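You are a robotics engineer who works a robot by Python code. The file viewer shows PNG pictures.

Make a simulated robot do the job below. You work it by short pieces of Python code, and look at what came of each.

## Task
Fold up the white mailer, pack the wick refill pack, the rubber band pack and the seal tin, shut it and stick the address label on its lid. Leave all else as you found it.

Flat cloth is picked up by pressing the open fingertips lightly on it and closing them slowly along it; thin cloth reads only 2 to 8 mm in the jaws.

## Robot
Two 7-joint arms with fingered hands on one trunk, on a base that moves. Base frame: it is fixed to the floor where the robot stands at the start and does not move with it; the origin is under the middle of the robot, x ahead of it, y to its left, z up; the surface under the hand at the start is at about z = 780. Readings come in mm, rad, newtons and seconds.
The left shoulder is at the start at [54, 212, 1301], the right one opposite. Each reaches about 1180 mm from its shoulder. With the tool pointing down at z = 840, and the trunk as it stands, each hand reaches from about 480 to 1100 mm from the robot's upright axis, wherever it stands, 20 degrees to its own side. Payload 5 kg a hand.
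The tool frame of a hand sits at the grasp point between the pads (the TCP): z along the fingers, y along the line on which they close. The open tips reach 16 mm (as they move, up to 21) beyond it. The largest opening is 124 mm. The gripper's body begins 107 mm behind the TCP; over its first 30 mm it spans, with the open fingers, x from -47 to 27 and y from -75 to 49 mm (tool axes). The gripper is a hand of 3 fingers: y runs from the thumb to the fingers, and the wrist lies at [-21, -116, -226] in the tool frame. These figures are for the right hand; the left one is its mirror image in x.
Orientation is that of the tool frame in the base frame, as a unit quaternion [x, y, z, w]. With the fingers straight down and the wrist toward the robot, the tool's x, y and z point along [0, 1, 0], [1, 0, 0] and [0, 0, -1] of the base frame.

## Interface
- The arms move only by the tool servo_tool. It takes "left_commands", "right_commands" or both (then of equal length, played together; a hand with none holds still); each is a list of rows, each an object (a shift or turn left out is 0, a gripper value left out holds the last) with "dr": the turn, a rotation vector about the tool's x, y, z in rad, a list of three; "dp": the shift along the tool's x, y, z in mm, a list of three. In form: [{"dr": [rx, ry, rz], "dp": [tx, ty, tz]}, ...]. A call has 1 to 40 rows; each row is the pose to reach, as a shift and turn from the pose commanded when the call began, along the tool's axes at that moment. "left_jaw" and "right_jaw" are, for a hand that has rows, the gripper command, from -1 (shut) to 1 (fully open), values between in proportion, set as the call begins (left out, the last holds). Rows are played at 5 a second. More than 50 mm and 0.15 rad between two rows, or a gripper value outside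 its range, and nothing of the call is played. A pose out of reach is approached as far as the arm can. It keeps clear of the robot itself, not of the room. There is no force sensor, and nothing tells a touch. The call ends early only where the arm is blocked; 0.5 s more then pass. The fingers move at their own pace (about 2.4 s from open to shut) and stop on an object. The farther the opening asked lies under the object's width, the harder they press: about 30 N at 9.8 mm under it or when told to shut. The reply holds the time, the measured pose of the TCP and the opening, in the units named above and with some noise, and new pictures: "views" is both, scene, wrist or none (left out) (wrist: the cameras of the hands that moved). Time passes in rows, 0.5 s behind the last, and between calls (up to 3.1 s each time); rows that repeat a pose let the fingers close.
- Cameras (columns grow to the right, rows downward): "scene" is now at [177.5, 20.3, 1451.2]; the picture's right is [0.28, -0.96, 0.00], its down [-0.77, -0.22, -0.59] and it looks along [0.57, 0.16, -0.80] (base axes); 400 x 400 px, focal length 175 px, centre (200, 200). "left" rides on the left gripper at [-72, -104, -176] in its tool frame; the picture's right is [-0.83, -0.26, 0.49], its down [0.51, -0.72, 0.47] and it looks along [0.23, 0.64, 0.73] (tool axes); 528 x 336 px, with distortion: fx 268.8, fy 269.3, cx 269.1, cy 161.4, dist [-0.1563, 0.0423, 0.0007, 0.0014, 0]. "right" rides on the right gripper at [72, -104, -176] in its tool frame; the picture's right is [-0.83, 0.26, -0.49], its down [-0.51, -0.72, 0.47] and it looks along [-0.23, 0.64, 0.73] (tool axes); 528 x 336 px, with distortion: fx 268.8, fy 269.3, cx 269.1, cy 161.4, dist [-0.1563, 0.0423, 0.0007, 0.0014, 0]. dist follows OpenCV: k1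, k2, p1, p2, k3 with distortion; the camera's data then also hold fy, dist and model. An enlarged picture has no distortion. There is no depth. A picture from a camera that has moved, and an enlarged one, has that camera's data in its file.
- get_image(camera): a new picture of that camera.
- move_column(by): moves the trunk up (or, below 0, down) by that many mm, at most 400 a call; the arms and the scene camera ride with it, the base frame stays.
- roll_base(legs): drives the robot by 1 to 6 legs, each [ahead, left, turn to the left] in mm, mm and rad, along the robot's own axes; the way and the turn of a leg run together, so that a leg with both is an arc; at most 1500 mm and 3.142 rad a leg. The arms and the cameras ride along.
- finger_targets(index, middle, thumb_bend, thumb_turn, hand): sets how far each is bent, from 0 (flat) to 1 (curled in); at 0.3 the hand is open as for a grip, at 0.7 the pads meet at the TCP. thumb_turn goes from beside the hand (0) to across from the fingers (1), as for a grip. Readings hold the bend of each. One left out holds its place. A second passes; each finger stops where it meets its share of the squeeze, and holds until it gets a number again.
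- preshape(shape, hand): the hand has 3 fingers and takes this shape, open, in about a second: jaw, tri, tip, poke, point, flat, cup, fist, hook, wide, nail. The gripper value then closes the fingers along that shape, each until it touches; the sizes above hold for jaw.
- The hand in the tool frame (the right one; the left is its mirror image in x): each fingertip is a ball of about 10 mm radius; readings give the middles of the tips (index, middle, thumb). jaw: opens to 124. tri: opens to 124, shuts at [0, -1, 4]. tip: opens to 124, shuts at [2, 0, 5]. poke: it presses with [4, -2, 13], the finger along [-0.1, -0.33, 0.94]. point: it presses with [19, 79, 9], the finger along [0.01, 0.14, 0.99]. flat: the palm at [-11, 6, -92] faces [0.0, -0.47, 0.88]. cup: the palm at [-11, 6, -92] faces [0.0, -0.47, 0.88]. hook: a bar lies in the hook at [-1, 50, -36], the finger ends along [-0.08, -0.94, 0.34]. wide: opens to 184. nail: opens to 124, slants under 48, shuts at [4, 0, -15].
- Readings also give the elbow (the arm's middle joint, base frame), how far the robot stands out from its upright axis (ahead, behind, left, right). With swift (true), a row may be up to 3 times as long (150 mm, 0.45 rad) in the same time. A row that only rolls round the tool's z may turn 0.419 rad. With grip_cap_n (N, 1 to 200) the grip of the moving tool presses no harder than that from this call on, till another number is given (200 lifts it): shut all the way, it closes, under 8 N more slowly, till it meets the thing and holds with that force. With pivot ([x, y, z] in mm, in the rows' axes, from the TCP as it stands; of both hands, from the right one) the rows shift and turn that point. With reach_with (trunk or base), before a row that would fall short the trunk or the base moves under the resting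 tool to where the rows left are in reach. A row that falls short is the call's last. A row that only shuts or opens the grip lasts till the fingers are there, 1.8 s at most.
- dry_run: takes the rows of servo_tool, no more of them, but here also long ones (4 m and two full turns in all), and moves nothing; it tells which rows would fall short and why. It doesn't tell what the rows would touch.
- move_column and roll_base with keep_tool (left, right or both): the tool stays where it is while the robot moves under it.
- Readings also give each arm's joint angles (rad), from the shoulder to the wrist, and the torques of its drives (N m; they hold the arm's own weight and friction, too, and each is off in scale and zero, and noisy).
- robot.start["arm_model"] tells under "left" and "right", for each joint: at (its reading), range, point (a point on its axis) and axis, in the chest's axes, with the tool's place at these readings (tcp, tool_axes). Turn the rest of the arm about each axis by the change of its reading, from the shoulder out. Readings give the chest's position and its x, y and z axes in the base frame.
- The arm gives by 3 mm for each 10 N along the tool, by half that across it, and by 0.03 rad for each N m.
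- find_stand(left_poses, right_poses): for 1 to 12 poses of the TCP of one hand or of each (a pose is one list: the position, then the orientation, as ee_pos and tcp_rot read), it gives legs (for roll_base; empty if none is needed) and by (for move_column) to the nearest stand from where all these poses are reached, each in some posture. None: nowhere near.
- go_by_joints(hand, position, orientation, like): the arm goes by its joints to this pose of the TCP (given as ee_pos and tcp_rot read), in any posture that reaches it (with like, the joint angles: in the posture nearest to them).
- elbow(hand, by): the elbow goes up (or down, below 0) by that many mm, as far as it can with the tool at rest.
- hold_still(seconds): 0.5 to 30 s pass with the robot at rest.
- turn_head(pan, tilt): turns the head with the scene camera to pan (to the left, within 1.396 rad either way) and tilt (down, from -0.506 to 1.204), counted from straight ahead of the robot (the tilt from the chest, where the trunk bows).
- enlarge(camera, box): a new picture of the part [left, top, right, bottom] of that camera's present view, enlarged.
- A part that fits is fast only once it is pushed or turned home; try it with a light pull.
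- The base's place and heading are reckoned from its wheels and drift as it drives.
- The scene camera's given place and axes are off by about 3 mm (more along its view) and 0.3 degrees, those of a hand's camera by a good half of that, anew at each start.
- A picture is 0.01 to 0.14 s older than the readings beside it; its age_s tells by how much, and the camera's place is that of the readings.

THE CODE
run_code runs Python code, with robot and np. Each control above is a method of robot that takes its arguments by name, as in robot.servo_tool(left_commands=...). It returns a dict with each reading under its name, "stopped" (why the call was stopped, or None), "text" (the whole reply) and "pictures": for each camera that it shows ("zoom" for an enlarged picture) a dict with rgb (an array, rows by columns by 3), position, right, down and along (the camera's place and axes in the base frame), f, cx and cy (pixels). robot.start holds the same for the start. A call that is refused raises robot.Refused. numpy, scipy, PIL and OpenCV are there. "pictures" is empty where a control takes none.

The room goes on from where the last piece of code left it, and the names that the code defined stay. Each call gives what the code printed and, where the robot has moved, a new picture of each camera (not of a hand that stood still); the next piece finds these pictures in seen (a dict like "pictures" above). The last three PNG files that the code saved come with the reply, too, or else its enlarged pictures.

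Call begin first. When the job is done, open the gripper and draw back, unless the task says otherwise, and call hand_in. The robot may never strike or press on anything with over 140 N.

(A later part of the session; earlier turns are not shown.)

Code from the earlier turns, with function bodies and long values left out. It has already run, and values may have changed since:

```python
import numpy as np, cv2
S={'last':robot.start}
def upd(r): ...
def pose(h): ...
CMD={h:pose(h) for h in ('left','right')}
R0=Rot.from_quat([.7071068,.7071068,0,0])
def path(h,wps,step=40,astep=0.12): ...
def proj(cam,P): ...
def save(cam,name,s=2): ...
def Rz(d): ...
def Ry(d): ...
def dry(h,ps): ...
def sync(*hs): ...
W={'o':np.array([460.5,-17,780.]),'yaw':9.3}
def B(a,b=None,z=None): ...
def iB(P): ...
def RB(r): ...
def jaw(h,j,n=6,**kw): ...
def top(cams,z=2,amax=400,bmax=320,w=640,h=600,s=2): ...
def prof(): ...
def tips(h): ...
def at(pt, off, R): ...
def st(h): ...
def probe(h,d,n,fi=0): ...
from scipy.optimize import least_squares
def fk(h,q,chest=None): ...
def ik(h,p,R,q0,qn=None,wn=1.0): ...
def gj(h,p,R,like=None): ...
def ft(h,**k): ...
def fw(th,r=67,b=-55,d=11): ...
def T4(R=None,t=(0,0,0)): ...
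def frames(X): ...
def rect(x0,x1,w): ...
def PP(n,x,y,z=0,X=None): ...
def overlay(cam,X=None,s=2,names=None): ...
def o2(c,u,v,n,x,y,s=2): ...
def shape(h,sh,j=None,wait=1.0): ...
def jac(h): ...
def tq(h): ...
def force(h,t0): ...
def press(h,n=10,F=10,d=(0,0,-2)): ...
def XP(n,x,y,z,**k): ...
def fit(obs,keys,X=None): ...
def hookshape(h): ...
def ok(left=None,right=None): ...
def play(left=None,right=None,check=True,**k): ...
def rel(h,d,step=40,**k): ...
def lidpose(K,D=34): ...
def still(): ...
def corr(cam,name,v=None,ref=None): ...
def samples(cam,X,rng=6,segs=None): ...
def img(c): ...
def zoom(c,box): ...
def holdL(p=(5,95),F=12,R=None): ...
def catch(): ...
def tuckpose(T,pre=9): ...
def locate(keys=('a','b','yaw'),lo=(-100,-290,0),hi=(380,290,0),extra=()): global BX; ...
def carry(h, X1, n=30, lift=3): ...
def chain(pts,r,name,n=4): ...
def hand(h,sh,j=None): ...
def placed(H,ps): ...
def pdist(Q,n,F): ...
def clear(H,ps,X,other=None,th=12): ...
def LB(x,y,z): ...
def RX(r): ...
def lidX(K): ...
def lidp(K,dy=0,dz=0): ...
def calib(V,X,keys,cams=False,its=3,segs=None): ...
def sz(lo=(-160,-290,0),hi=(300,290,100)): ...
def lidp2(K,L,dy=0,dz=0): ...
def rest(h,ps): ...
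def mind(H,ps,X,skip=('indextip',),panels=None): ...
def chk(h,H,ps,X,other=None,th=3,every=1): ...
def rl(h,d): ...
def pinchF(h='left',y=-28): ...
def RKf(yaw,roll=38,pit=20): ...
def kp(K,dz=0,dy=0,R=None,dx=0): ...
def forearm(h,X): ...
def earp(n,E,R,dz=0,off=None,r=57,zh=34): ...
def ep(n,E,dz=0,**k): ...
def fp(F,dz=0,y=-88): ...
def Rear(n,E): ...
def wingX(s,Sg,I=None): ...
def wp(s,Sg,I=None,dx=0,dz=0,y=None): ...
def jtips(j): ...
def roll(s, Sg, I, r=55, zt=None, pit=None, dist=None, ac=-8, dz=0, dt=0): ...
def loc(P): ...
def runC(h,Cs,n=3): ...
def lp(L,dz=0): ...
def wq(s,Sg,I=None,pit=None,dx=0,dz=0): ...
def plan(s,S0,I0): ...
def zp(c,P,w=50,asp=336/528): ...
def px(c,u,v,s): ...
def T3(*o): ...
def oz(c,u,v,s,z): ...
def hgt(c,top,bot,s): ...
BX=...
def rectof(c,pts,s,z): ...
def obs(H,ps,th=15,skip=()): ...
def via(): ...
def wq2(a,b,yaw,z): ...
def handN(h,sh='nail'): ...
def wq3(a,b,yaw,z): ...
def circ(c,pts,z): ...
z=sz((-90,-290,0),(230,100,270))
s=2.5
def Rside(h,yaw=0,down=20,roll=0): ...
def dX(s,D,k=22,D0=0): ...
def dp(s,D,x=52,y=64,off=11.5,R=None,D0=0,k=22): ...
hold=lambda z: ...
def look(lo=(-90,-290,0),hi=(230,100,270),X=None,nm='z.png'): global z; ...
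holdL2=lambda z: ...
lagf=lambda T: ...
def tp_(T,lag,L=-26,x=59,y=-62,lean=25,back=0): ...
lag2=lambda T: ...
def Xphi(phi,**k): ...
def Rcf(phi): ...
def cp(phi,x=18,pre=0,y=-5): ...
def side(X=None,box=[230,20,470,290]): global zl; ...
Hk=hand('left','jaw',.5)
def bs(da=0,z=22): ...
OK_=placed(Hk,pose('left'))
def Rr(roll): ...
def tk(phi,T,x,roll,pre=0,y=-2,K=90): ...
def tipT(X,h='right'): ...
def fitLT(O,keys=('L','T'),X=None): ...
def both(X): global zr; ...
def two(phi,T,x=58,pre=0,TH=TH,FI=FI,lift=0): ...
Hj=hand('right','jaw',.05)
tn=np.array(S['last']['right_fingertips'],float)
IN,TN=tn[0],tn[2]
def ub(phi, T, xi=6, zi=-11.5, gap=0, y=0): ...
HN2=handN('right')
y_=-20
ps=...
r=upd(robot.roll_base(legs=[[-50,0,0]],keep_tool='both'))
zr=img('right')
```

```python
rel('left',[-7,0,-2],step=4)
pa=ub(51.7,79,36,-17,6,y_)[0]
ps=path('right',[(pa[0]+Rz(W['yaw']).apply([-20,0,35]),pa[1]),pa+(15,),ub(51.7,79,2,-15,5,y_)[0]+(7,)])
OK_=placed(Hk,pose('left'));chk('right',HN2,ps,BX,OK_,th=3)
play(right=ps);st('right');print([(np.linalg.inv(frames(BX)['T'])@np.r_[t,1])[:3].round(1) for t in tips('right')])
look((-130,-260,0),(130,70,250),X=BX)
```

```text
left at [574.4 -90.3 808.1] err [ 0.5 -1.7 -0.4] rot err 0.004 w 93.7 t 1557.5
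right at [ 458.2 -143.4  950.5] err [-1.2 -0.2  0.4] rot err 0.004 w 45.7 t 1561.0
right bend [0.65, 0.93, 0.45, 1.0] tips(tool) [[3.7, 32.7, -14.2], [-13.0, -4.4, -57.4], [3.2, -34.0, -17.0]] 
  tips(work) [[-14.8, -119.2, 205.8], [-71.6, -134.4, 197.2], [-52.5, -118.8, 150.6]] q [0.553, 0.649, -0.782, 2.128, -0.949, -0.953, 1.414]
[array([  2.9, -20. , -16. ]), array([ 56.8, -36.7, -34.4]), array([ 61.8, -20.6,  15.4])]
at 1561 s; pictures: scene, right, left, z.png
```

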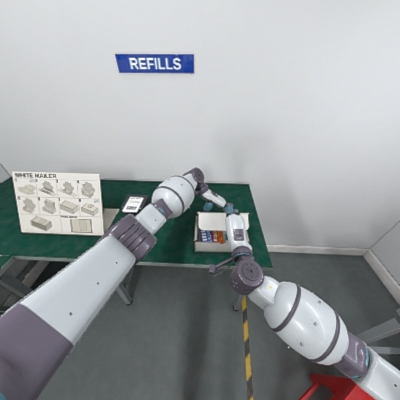

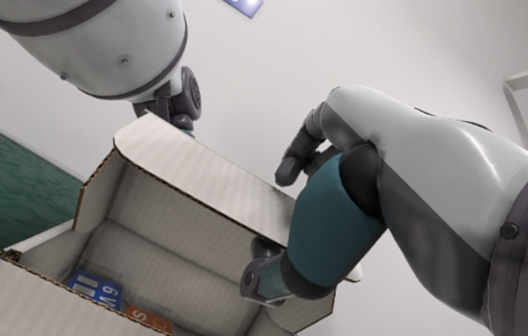

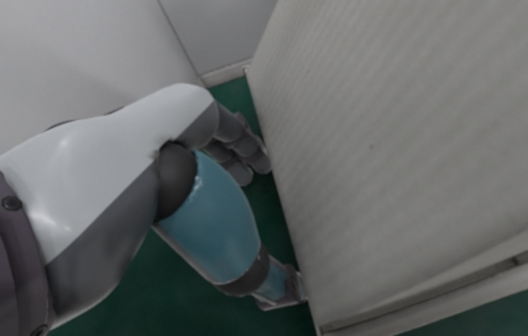

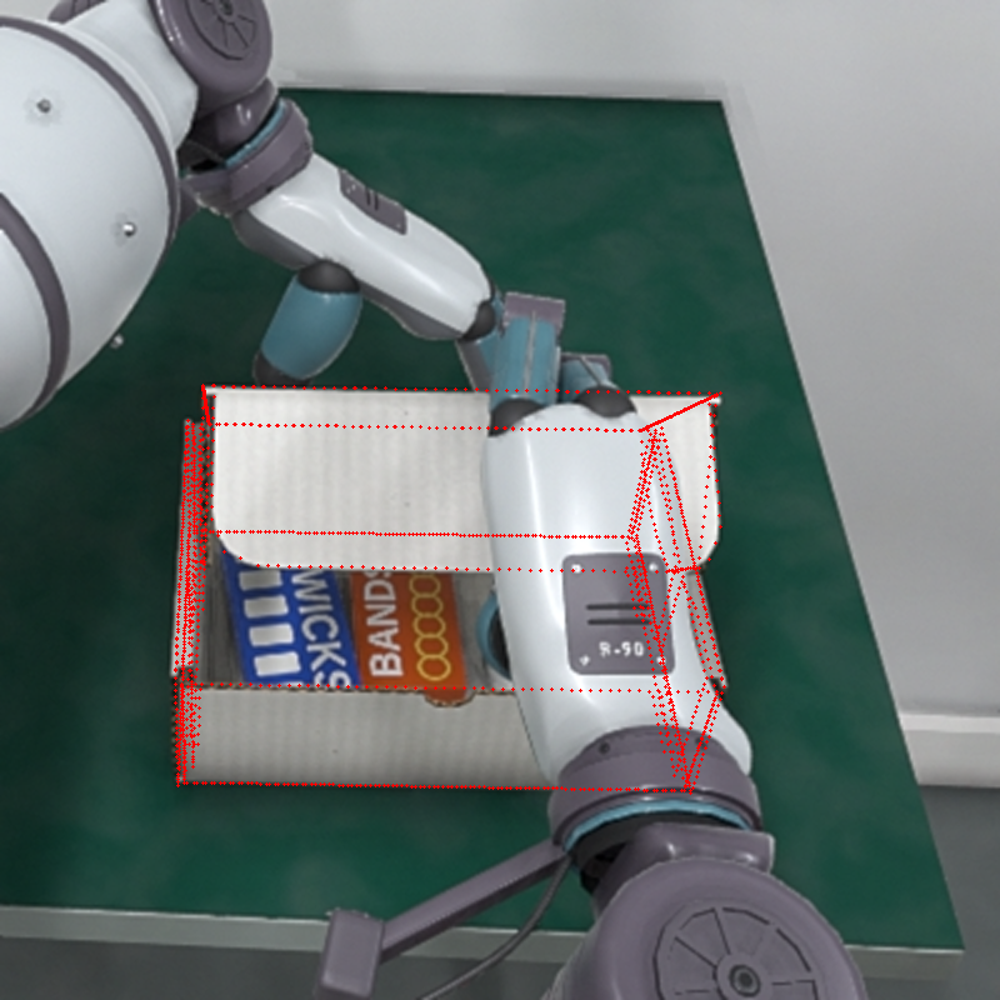

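```python
ps=[ub(51.7,79,3,-13,2,y_)[0],ub(51.7,79,3,-11,0,y_)[0]]+[ub(51.7,T,3,np.interp(T,[55,79],[-8,-11]),0,y_)[0] for T in np.arange(76,45,-3.)]
play(right=ps);st('right');still()
look((-130,-260,0),(130,70,250),X=Xphi(51.7,T=48))
zr=img('right');save(overlay(zr,Xphi(51.7,T=48),names=['base','F','L','T','DL','DR']),'zr.png',1)
```

```text
right at [ 443.3 -145.5  960.7] err [ 0.3 -0.1  1.1] rot err 0.006 w 45.3 t 1564.1
right bend [0.65, 0.93, 0.46, 1.0] tips(tool) [[3.3, 33.3, -15.0], [-13.0, -4.4, -57.4], [2.9, -32.4, -15.9]] 
  tips(work) [[-6.5, -119.9, 203.3], [-53.7, -134.9, 235.4], [-70.4, -118.7, 188.3]] q [0.887, 0.642, -0.728, 2.208, 0.178, -1.515, 0.913]
at 1565 s; pictures: scene, right, z.png, zr.png
```

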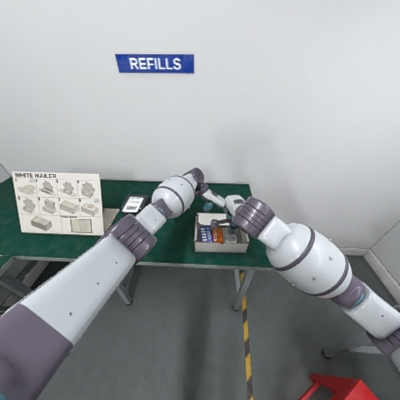

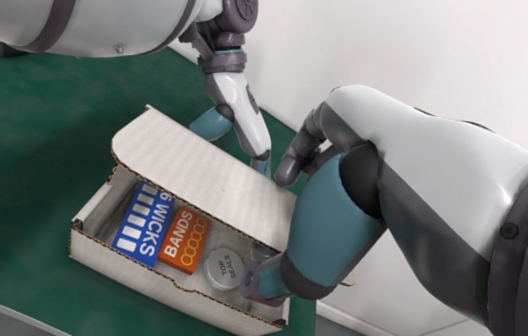

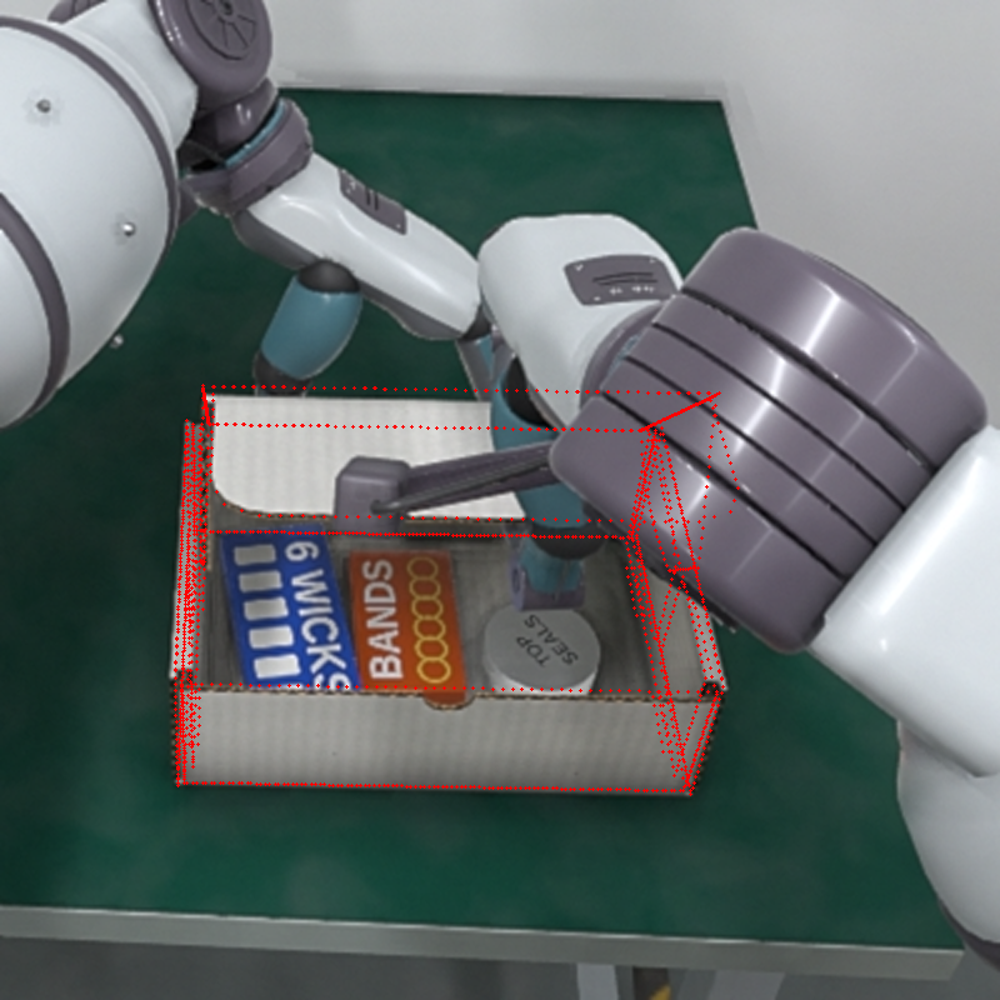

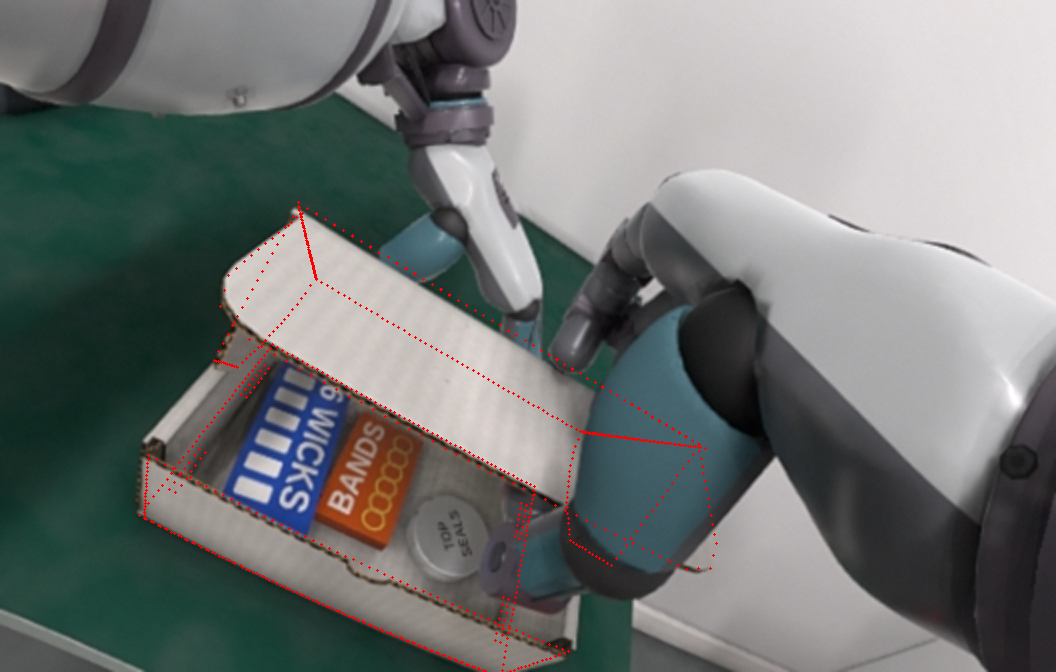

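```python
ps=[ub(51.7,T,3,np.interp(T,[55,79],[-8,-13]),np.interp(T,[55,79],[0,3]),y_)[0] for T in np.arange(50,80,4.)]
play(right=ps)
pa=ub(51.7,76,38,-19,8,y_)[0]
ps=path('right',[ub(51.7,76,2,-16,6,y_)[0],pa+(8,),(pa[0]+Rz(W['yaw']).apply([-30,0,35]),pa[1],15),at(LB(-80,-20,265),[0,0,0],RX(Rz(10)*Ry(-15)*R0))])
play(right=ps)
shape('right','jaw',.05);upd(robot.hold_still(seconds=3));st('right')
look((-130,-260,0),(130,70,250),X=Xphi(51.7,T=73))
zr=zoom('right',[80,100,330,330]);save(overlay(zr,Xphi(51.7,T=73),names=['base','F','L','T','DL','DR']),'zr.png',1)
```

```text
right at [ 455.1 -142.8  949.5] err [-1.5  0.7  1.1] rot err 0.007 w 45.7 t 1566.7
right at [ 405.6 -146.6 1046. ] err [-2.8 -0.2  1. ] rot err 0.002 w 45.7 t 1570.6
right jaw [0.49, 0.49, 0.5, 1.0] [[8.9, 42.0, 5.6], [-14.6, 42.8, 3.1], [-0.2, -43.5, 2.2]]
right bend [0.49, 0.49, 0.5, 1.0] tips(tool) [[8.9, 42.0, 5.6], [-14.6, 42.8, 3.1], [-0.2, -43.5, 2.2]] 
  tips(work) [[-32.5, -102.7, 271.3], [-28.9, -125.9, 274.0], [-113.7, -123.8, 252.5]] q [0.981, 0.724, -0.677, 2.344, 0.41, -1.534, 0.833]
at 1578 s; pictures: scene, right, z.png, zr.png
```

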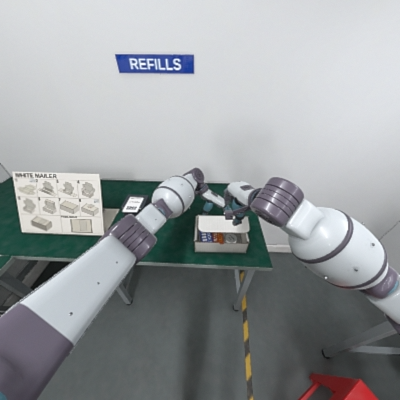

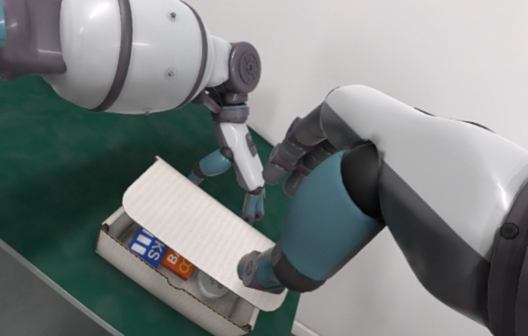

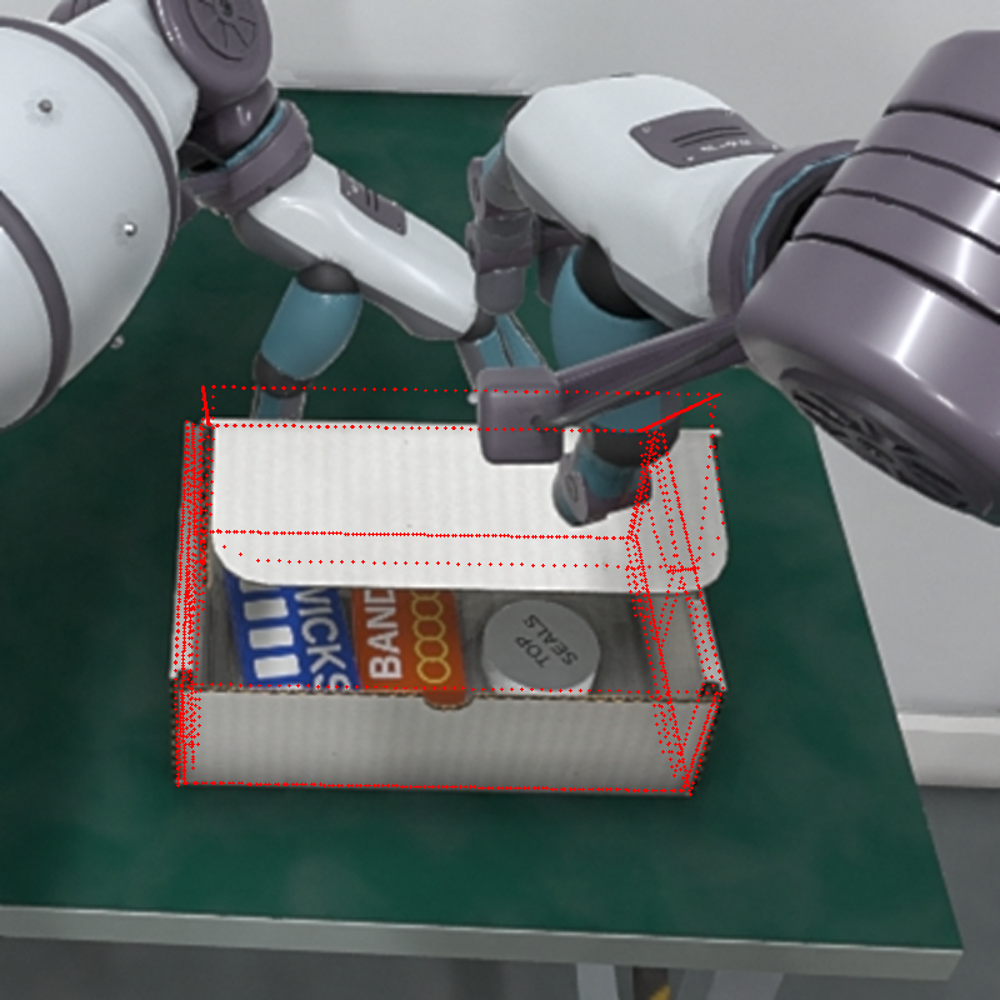

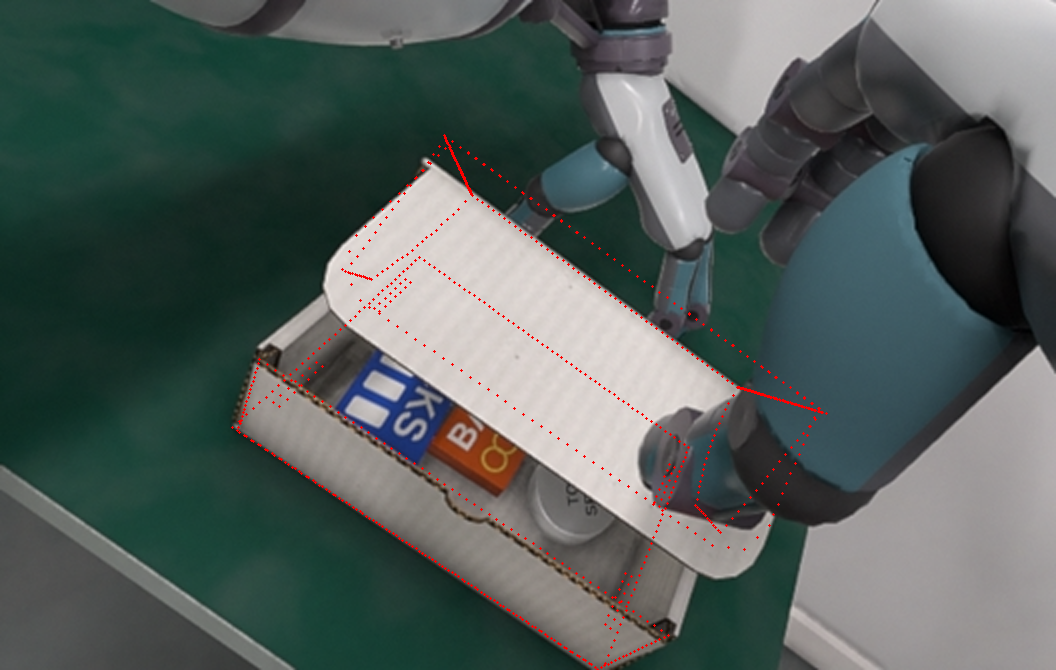

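```python
X1=fitLT([o2(z,203,421,'L',144.5,105,s),o2(z,722,432,'L',144.5,-105,s),o2(z,268,584,'T',73.5,82,s),o2(z,680,591,'T',73.5,-82,s),o2(zr,425,159,'L',144.5,105),o2(zr,335,315,'T',73.5,82),o2(zr,695,570,'T',73.5,-82),o2(z,178,783,'base',-75.5,115.5,s),o2(z,692,794,'base',-75.5,-115.5,s),o2(zr,236,428,'base',-75.5,115.5),o2(zr,253,355,'F',78.5,-112.5),o2(zr,675,640,'F',78.5,112.5),o2(z,175,683,'F',78.5,-112.5,s),o2(z,722,697,'F',78.5,112.5,s)],('a','b','yaw','L','T','F'))
BX.update(X1);f0=90-BX['L'];T0=BX['T']
tp_t=np.array(S['last']['right_fingertips'],float);TH=tp_t[2].copy();FI=(tp_t[0]+tp_t[1])/2
def two(phi,T,x=58,pre=0,lift=0):
    X=Xphi(phi,T=T);P=PP('T',x,0,-(11.5-pre),X);Fi=np.linalg.inv(frames(X)['L'])
    def Rf(pt): return RX(Ry(-pt)*R0)
    g=lambda pt:(Fi@np.r_[P+Rf(pt[0]).apply(FI-TH),1])[2]+11.5+lift
    pt=least_squares(g,[45-phi]).x[0];r_=(Fi@np.r_[P+Rf(pt).apply(FI-TH),1])[0]
    return at(P,TH,Rf(pt)),pt,r_
for a_ in ((f0,T0,70,0,4),(43,80,69,1,2),(41,100,66,2,1),(32,101,64,2,0)):
    p,pt,r_=two(*a_);q,e,m=ik('right',*p,S['last']['right_joint angles'],wn=.3)
    print(a_,round(pt),round(r_),round(e,1),round(m,2),clear(Hj,p,Xphi(a_[0],T=a_[1]),OK_,th=9))
```

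```text
{'a': 11.7, 'b': -100.2, 'yaw': -1.9, 'L': 43.7, 'T': 61.1, 'F': 85.7} res [-0.4 -1.8 -1.  -2.1 -4.8  0.1  2.1  0.9  0.2 -0.8  0.7  2.8  2.8  2.6 -0.4 -1.1 -1.2 -0.8 -1.3 -1.3  2.6  2.  -4.5 -0.6  2.4  0.6 -2.3 -0.3]
phi 46.3 tip in T [ -4.   -4.  -89.2] tuck tip [-95.3   0.4 165.4] F top [-79.3   0.3  79.3]
(46.346658444493286, 61.068710953088654, 70, 0, 4) 11 140 0.0 0.32 thumbtip/T:-1 middletip/L:3 indextip/L:3 middletip/T:4 indextip/T:4
(43, 80, 69, 1, 2) 26 135 0.0 0.27 thumbtip/T:-2 middletip/L:1 indextip/L:1 indextip/T:4 middletip/T:5 index/L:6 index/T:6
(41, 100, 66, 2, 1) 28 109 0.0 0.33 thumbtip/T:-3 middletip/L:0 indextip/L:0 index/L:5
(32, 101, 64, 2, 0) 32 102 0.0 0.35 thumbtip/T:-3 middletip/L:-1 indextip/L:-1 index/L:5 thumbtip/F:9
at 1578 s; pictures: none, as the robot has not moved
```

```python
jaw('right',.2,6);st('right')
tp_t=np.array(S['last']['right_fingertips'],float);TH=tp_t[2].copy();FI=(tp_t[0]+tp_t[1])/2;Hj=hand('right','jaw',.2)
BX.update(a=11.2,F=86.5)
pa=two(f0,T0,70,-4,6)[0]
ps=path('right',[(pa[0]+Rz(W['yaw']).apply([-12,0,30]),pa[1]),pa+(10,)])
chk('right',Hj,ps,BX,OK_,th=2)
play(right=ps)
Ts=np.arange(62,98.1,2.)
ps=[two(np.interp(T,[62,80,98],[46,44,41]),T,np.interp(T,[62,98],[70.5,68]),np.interp(T,[62,85],[0,2]),np.interp(T,[62,98],[5,1]))[0] for T in Ts]
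play(right=ps);st('right');still()
def both2(X,box=[90,90,350,336]):
    global zr
    look((-130,-260,0),(110,60,170),X=X);zr=zoom('right',box);save(overlay(zr,X,names=['base','F','L','T']),'zr.png',1)
both2(Xphi(41,T=97))
```

```text
right bend [0.46, 0.46, 0.48, 1.0] tips(tool) [[8.8, 46.1, 4.4], [-15.4, 47.0, 4.2], [0.3, -47.9, 2.8]] 
  tips(work) [[-28.8, -102.3, 273.6], [-24.5, -126.1, 274.0], [-117.8, -123.9, 250.8]] q [0.981, 0.724, -0.677, 2.344, 0.41, -1.534, 0.833]
right at [ 436.2 -123.   968. ] err [-0.5 -0.4  1. ] rot err 0.008 w 72.6 t 1581.6
right at [ 448.8 -120.2  921.7] err [-1.8  0.6  0.9] rot err 0.005 w 75.8 t 1585.7
right bend [0.46, 0.46, 0.45, 0.99] tips(tool) [[8.8, 46.1, 4.4], [-15.4, 47.0, 4.2], [0.1, -49.2, 4.5]] 
  tips(work) [[19.6, -91.0, 152.5], [19.6, -115.2, 153.0], [-70.8, -97.0, 121.5]] q [0.873, 0.635, -0.845, 2.157, 0.012, -1.408, 1.014]
at 1586 s; pictures: scene, right, z.png, zr.png
```

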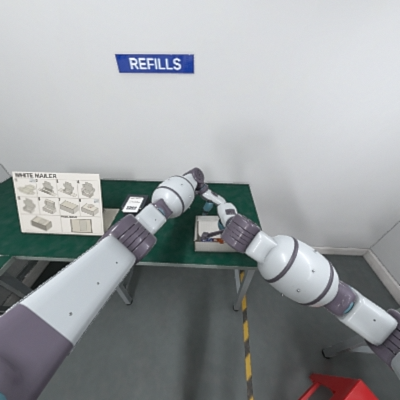

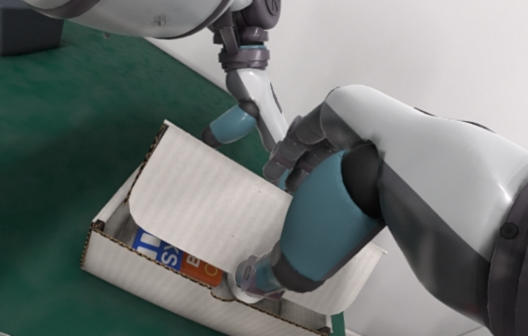

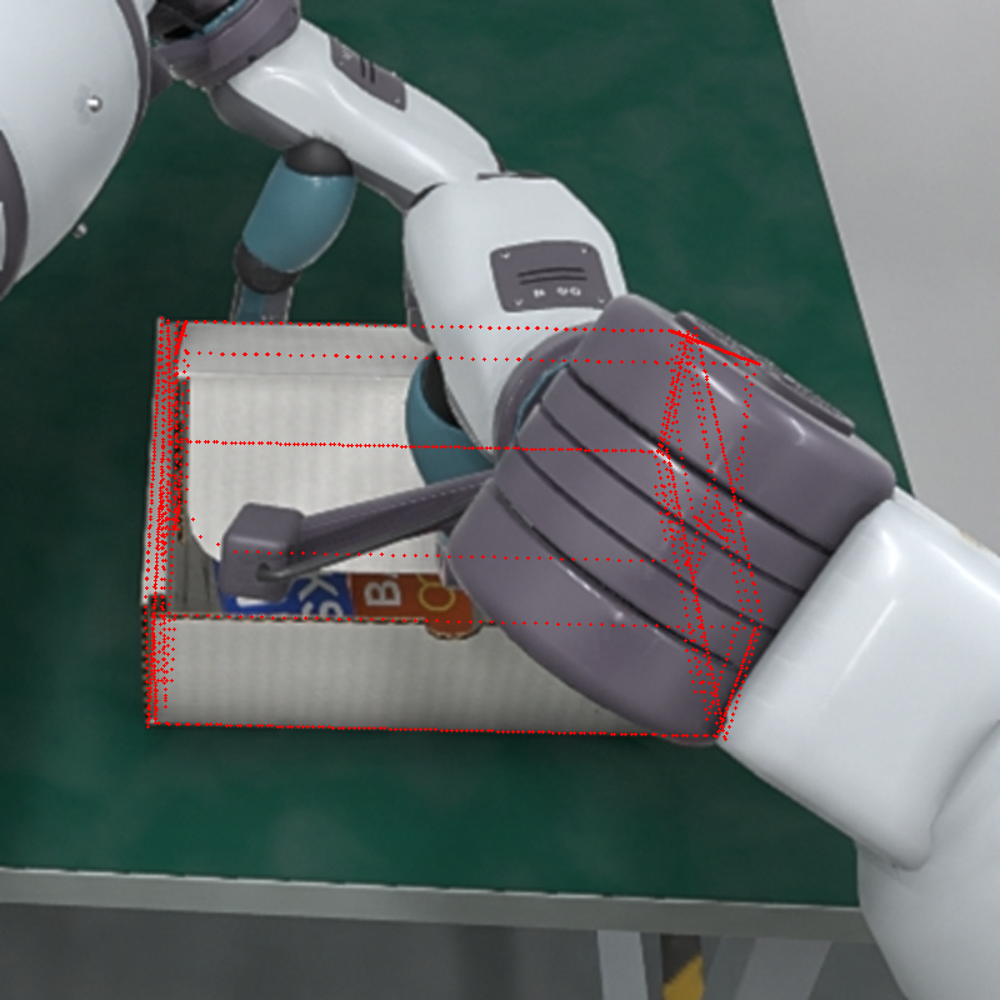

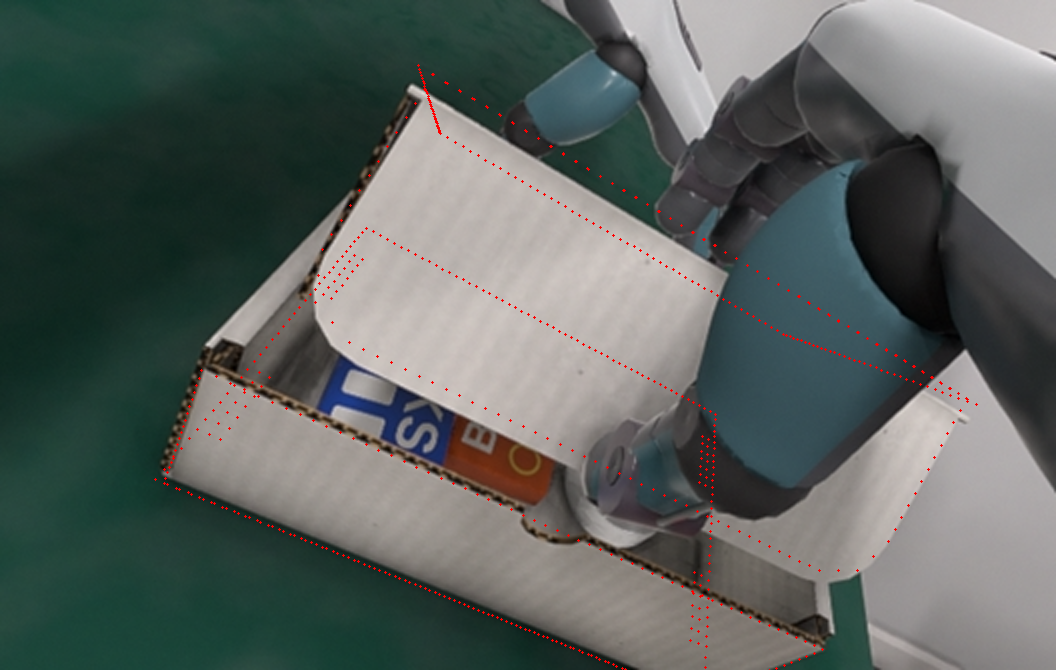

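```python
def fit2(pts,lines,keys,X=None):
    X=dict(X or BX)
    def f(v):
        X.update(zip(keys,[float(x) for x in v]));r=[]
        for c,u,w,n,x,y,zz in pts:
            P=B(PP(n,x,y,zz,X));r+=list((proj(c,P)[0]-(u,w))*np.linalg.norm(P-c['position'])/c['f'])
        for c,u,w,n,x,zz in lines:
            P=[B(PP(n,x,y,zz,X)) for y in(-60,60)];q=proj(c,P);d=(q[1]-q[0])/np.linalg.norm(q[1]-q[0]);e=np.array([u,w])-q[0]
            r.append((d[0]*e[1]-d[1]*e[0])*np.linalg.norm(P[0]-c['position'])/c['f'])
        return np.array(r)
    s_=least_squares(f,[X[k] for k in keys]);f(s_.x);print({k:round(X[k],1) for k in keys},'res mm',s_.fun.round(1))
    Bl=lambda P:Rz(X['yaw']).inv().apply(P-[X['a'],X['b'],0]).round(1)
    print('phi',round(180-X['K']-X['L'],1),'thumb',tipT2(X),Bl(tips('right')[2]),'tuck tip',Bl(PP('T',73.5,0,0,X)),'F top',Bl(PP('F',78.5,0,0,X)));return X
def tipT2(X): return (np.linalg.inv(frames(X)['T'])@np.r_[tips('right')[2],1])[:3].round(1)
Lp=lambda c,u,v,n,x,zz=0,s=2:(*px(c,u,v,s),n,x,zz)
Pp=lambda c,u,v,n,x,y,zz=0,s=2:(*px(c,u,v,s),n,x,y,zz)
X1=fit2([Pp(zr,413,87,'L',145.5,106,-1),Pp(zr,969,419,'L',145.5,-106,-1),Pp(z,179,375,'L',145,105,-1,s)],
 [Lp(zr,400,386,'T',73.5,-1),Lp(zr,550,459,'T',73.5,-1),Lp(zr,780,566,'T',73.5,-1),Lp(z,330,573,'T',73.5,-1,s),Lp(z,420,575,'T',73.5,-1,s),
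  Lp(zr,300,409,'F',78.5),Lp(zr,480,492,'F',78.5),Lp(zr,720,599,'F',78.5),Lp(z,250,619,'F',78.5,0,s),Lp(z,400,622,'F',78.5,0,s),Lp(zr,300,537,'base',-75.5,-1),Lp(zr,560,645,'base',-75.5,-1),Lp(z,250,726,'base',-75.5,-1,s),Lp(z,550,733,'base',-75.5,-1,s)],['a','yaw','L','T','F'])
```

```text
{'a': 12.7, 'yaw': -1.6, 'L': 52.2, 'T': 50.8, 'F': 86.0} res mm [-3.4 -1.1  0.4  0.3 -1.2 -1.8  2.3  1.6  1.8 -3.7 -3.8 -1.4 -0.4 -0.2  1.2  1.4  0.9 -1.5  0.2 -0.5]
phi 37.8 thumb [52.1  0.7 34.5] [-82.6   0.7 122.9] tuck tip [-111.2    0.   151.7] F top [-80.    0.   79.3]
at 1586 s; pictures: none, as the robot has not moved
```

```python
PT=[Pp(zr,413,87,'L',145.5,106,-1),Pp(zr,969,419,'L',145.5,-106,-1),Pp(z,179,375,'L',145,105,-1,s),Pp(zr,164,478,'base',-75.5,116.5,-1),Pp(zr,203,355,'F',78.5,-112.5,-1)]
LN=[Lp(zr,400,386,'T',73.5,-1),Lp(zr,550,459,'T',73.5,-1),Lp(zr,780,566,'T',73.5,-1),Lp(z,330,573,'T',73.5,-1,s),Lp(z,420,575,'T',73.5,-1,s),
  Lp(zr,300,409,'F',78.5),Lp(zr,480,492,'F',78.5),Lp(zr,720,599,'F',78.5),Lp(z,250,619,'F',78.5,0,s),Lp(z,400,622,'F',78.5,0,s),Lp(zr,300,537,'base',-75.5,-1),Lp(zr,560,645,'base',-75.5,-1),Lp(z,250,726,'base',-75.5,-1,s),Lp(z,550,733,'base',-75.5,-1,s)]
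X1=fit2(PT,LN,['a','b','yaw','L','T','F'],Xphi(38,T=95))
save(overlay(zr,X1,names=['F','L','T']),'zr.png',1);save(overlay(z,X1,names=['F','L','T']),'z.png',1.25)
```

```text
{'a': 13.0, 'b': -101.7, 'yaw': -2.2, 'L': 52.4, 'T': 98.0, 'F': 86.1} res mm [-2.1 -0.5  1.2  2.2 -0.1 -2.1 -3.  -0.3  1.4  5.3  0.6  0.4  1.7 -1.9 -1.8  0.2  0.4 -0.4  2.3  1.9 -0.7 -1.3 -0.8 -0.4]
phi 37.6 thumb [ 60.1   1.3 -15.2] [-83.    1.3 122.9] tuck tip [-76.4  -0.  103.7] F top [-79.9   0.   79.3]
at 1586 s; pictures: zr.png, z.png
```

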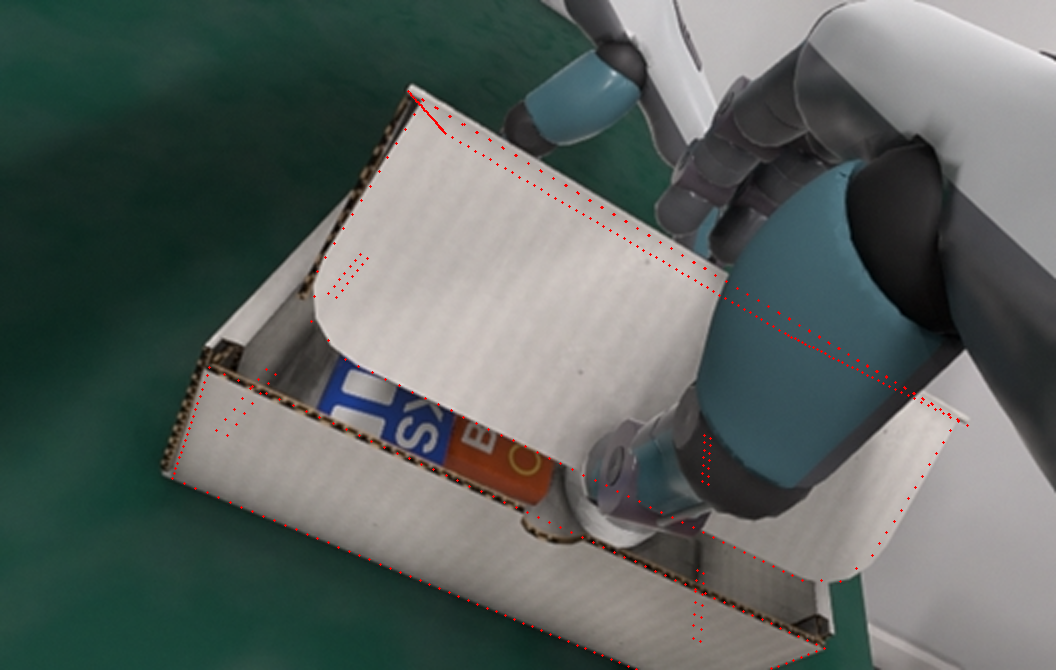

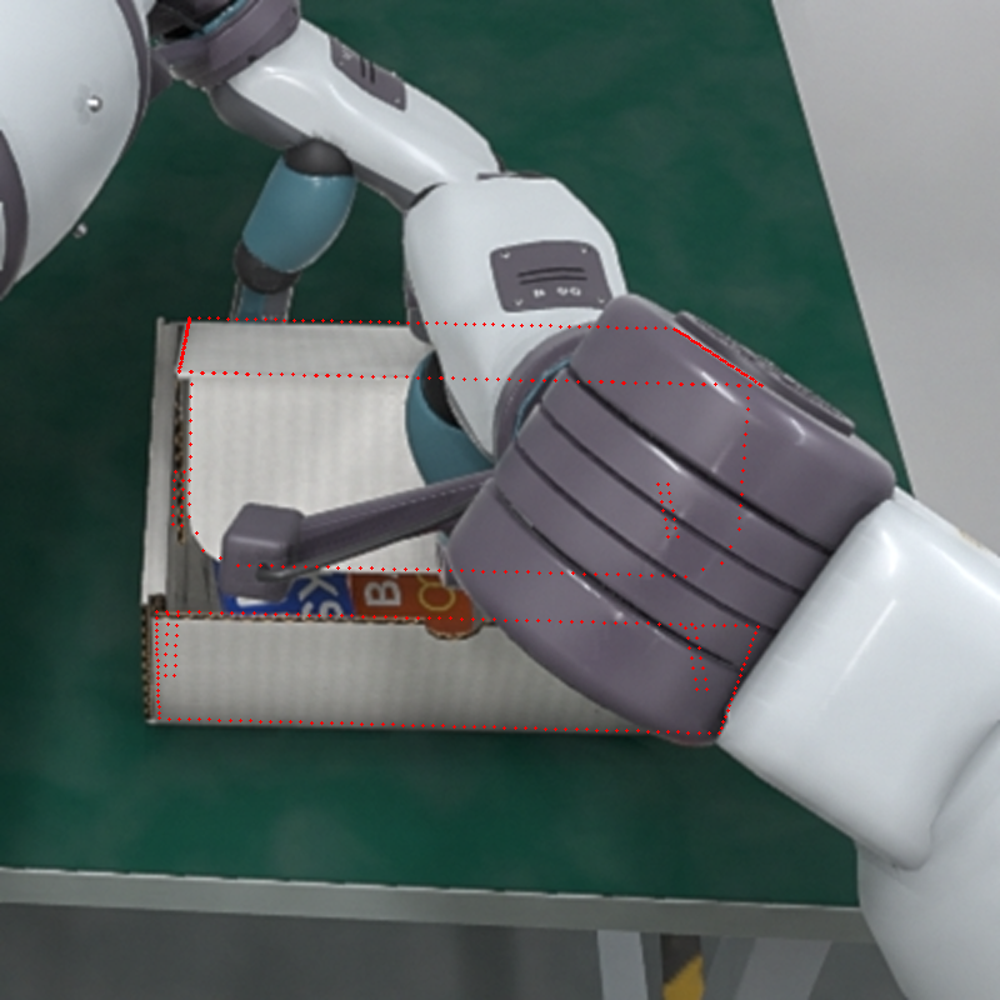

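```python
BX.update(a=12.3,b=-100.6,yaw=-1.9,F=86.4)
tp_t=np.array(S['last']['right_fingertips'],float);TH=tp_t[2].copy();FI=(tp_t[0]+tp_t[1])/2
def tw(a_,z_,phi,lift=0):
    X=Xphi(phi);P=LB(a_,0,z_);Fi=np.linalg.inv(frames(X)['L'])
    Rf=lambda pt:RX(Ry(-pt)*R0)
    g=lambda pt:(Fi@np.r_[P+Rf(pt[0]).apply(FI-TH),1])[2]+12+lift
    pt=least_squares(g,[20]).x[0]
    return at(P,TH,Rf(pt))
print(loc(tips('right')[2]),loc(iB(CMD['right'][0]+CMD['right'][1].apply(TH))))
ac=loc(iB(CMD['right'][0]+CMD['right'][1].apply(TH)))[0]
ps=[tw(ac,121-24*k,np.interp(k,[0,.3,1],[40,35.5,30.5])) for k in np.linspace(0,1,11)[1:]]
chk('right',Hj,ps[-1:],Xphi(30.5,T=100),OK_,th=8)
play(right=ps);still();st('right');print(loc(tips('right')[2]))
both2(Xphi(30.5,T=99))
```

```text
[-82.2   0.6 122.9] [-80.4   0.1 121.7]
right 0 thumbtip/T:-2 middletip/L:0 indextip/L:0 thumbtip/F:7 index/L:8
right at [ 448.7 -121.3  900.1] err [-0.5 -0.3  1. ] rot err 0.004 w 76.2 t 1588.6
right bend [0.46, 0.46, 0.48, 0.99] tips(tool) [[8.8, 46.1, 4.4], [-15.4, 47.0, 4.2], [0.2, -48.4, 2.8]] 
  tips(work) [[18.6, -92.6, 134.0], [18.5, -116.8, 134.5], [-69.3, -98.0, 98.7]] q [0.812, 0.641, -0.859, 2.145, -0.112, -1.325, 1.058]
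[-81.6  -0.1  98.7]
at 1589 s; pictures: scene, right, z.png, zr.png
```

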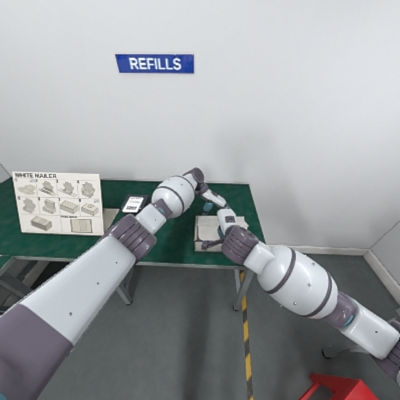

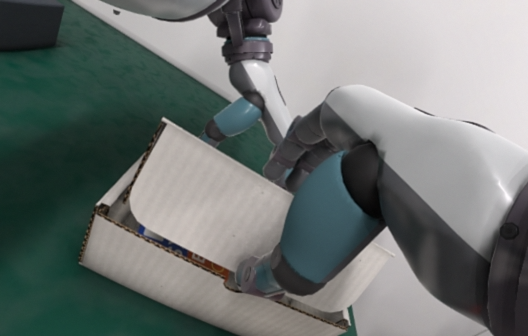

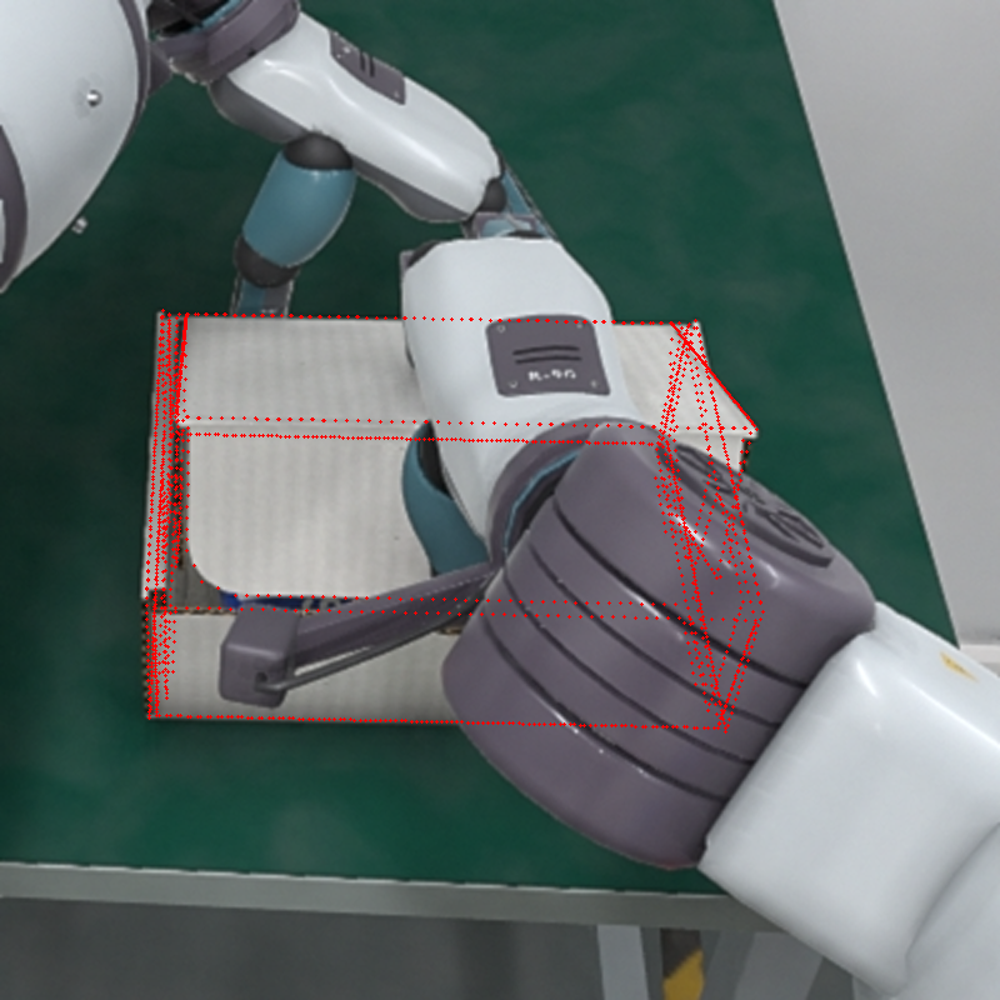

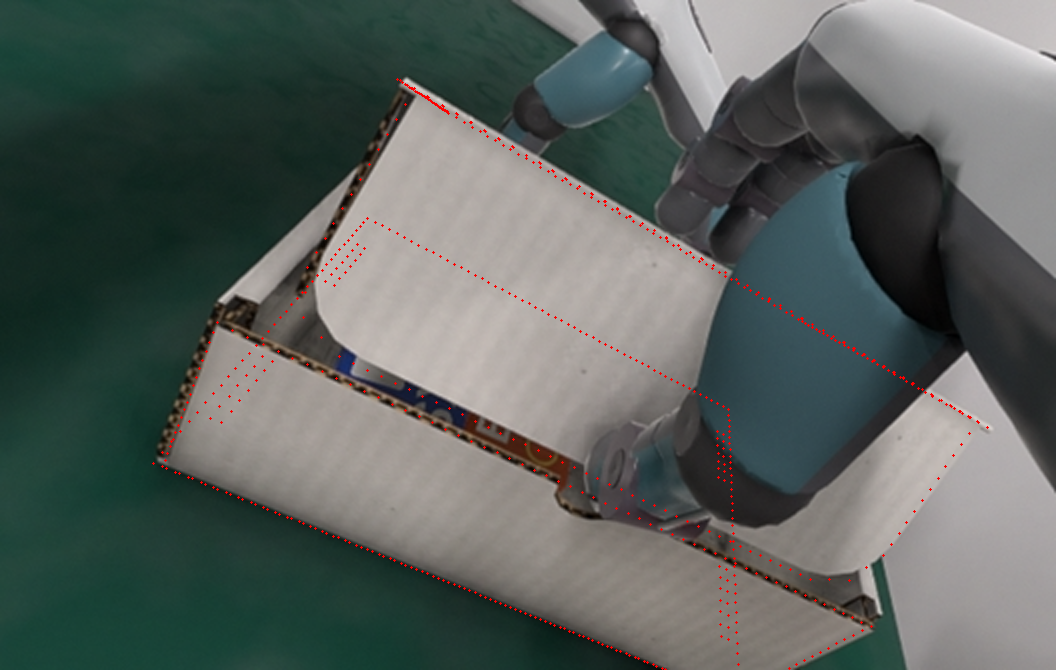

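```python
K_=np.array([(ac,97,30.5),(ac-.5,90,26),(ac-1.5,88,22)])
ps=[tw(*[np.interp(k,[0,1,2],K_[:,i]) for i in range(3)]) for k in np.linspace(0,2,11)[1:]]
t0=tq('right');play(right=ps);still();st('right');print(loc(tips('right')[2]),force('right',t0))
both2(Xphi(22,T=99))
```

```text
right at [ 447.7 -121.   890.1] err [-1.2  0.1  2.3] rot err 0.007 w 73.8 t 1591.7
right bend [0.46, 0.46, 0.45, 1.0] tips(tool) [[8.1, 47.1, 5.4], [-14.9, 47.2, 4.8], [0.8, -48.0, 3.7]] 
  tips(work) [[19.3, -92.5, 121.1], [18.4, -115.4, 121.7], [-70.7, -96.8, 89.7]] q [0.824, 0.639, -0.866, 2.126, -0.065, -1.339, 1.049]
[-83.1   1.   89.7] [-0.3  1.5 -2.8]
at 1592 s; pictures: scene, right, left, z.png, zr.png
```

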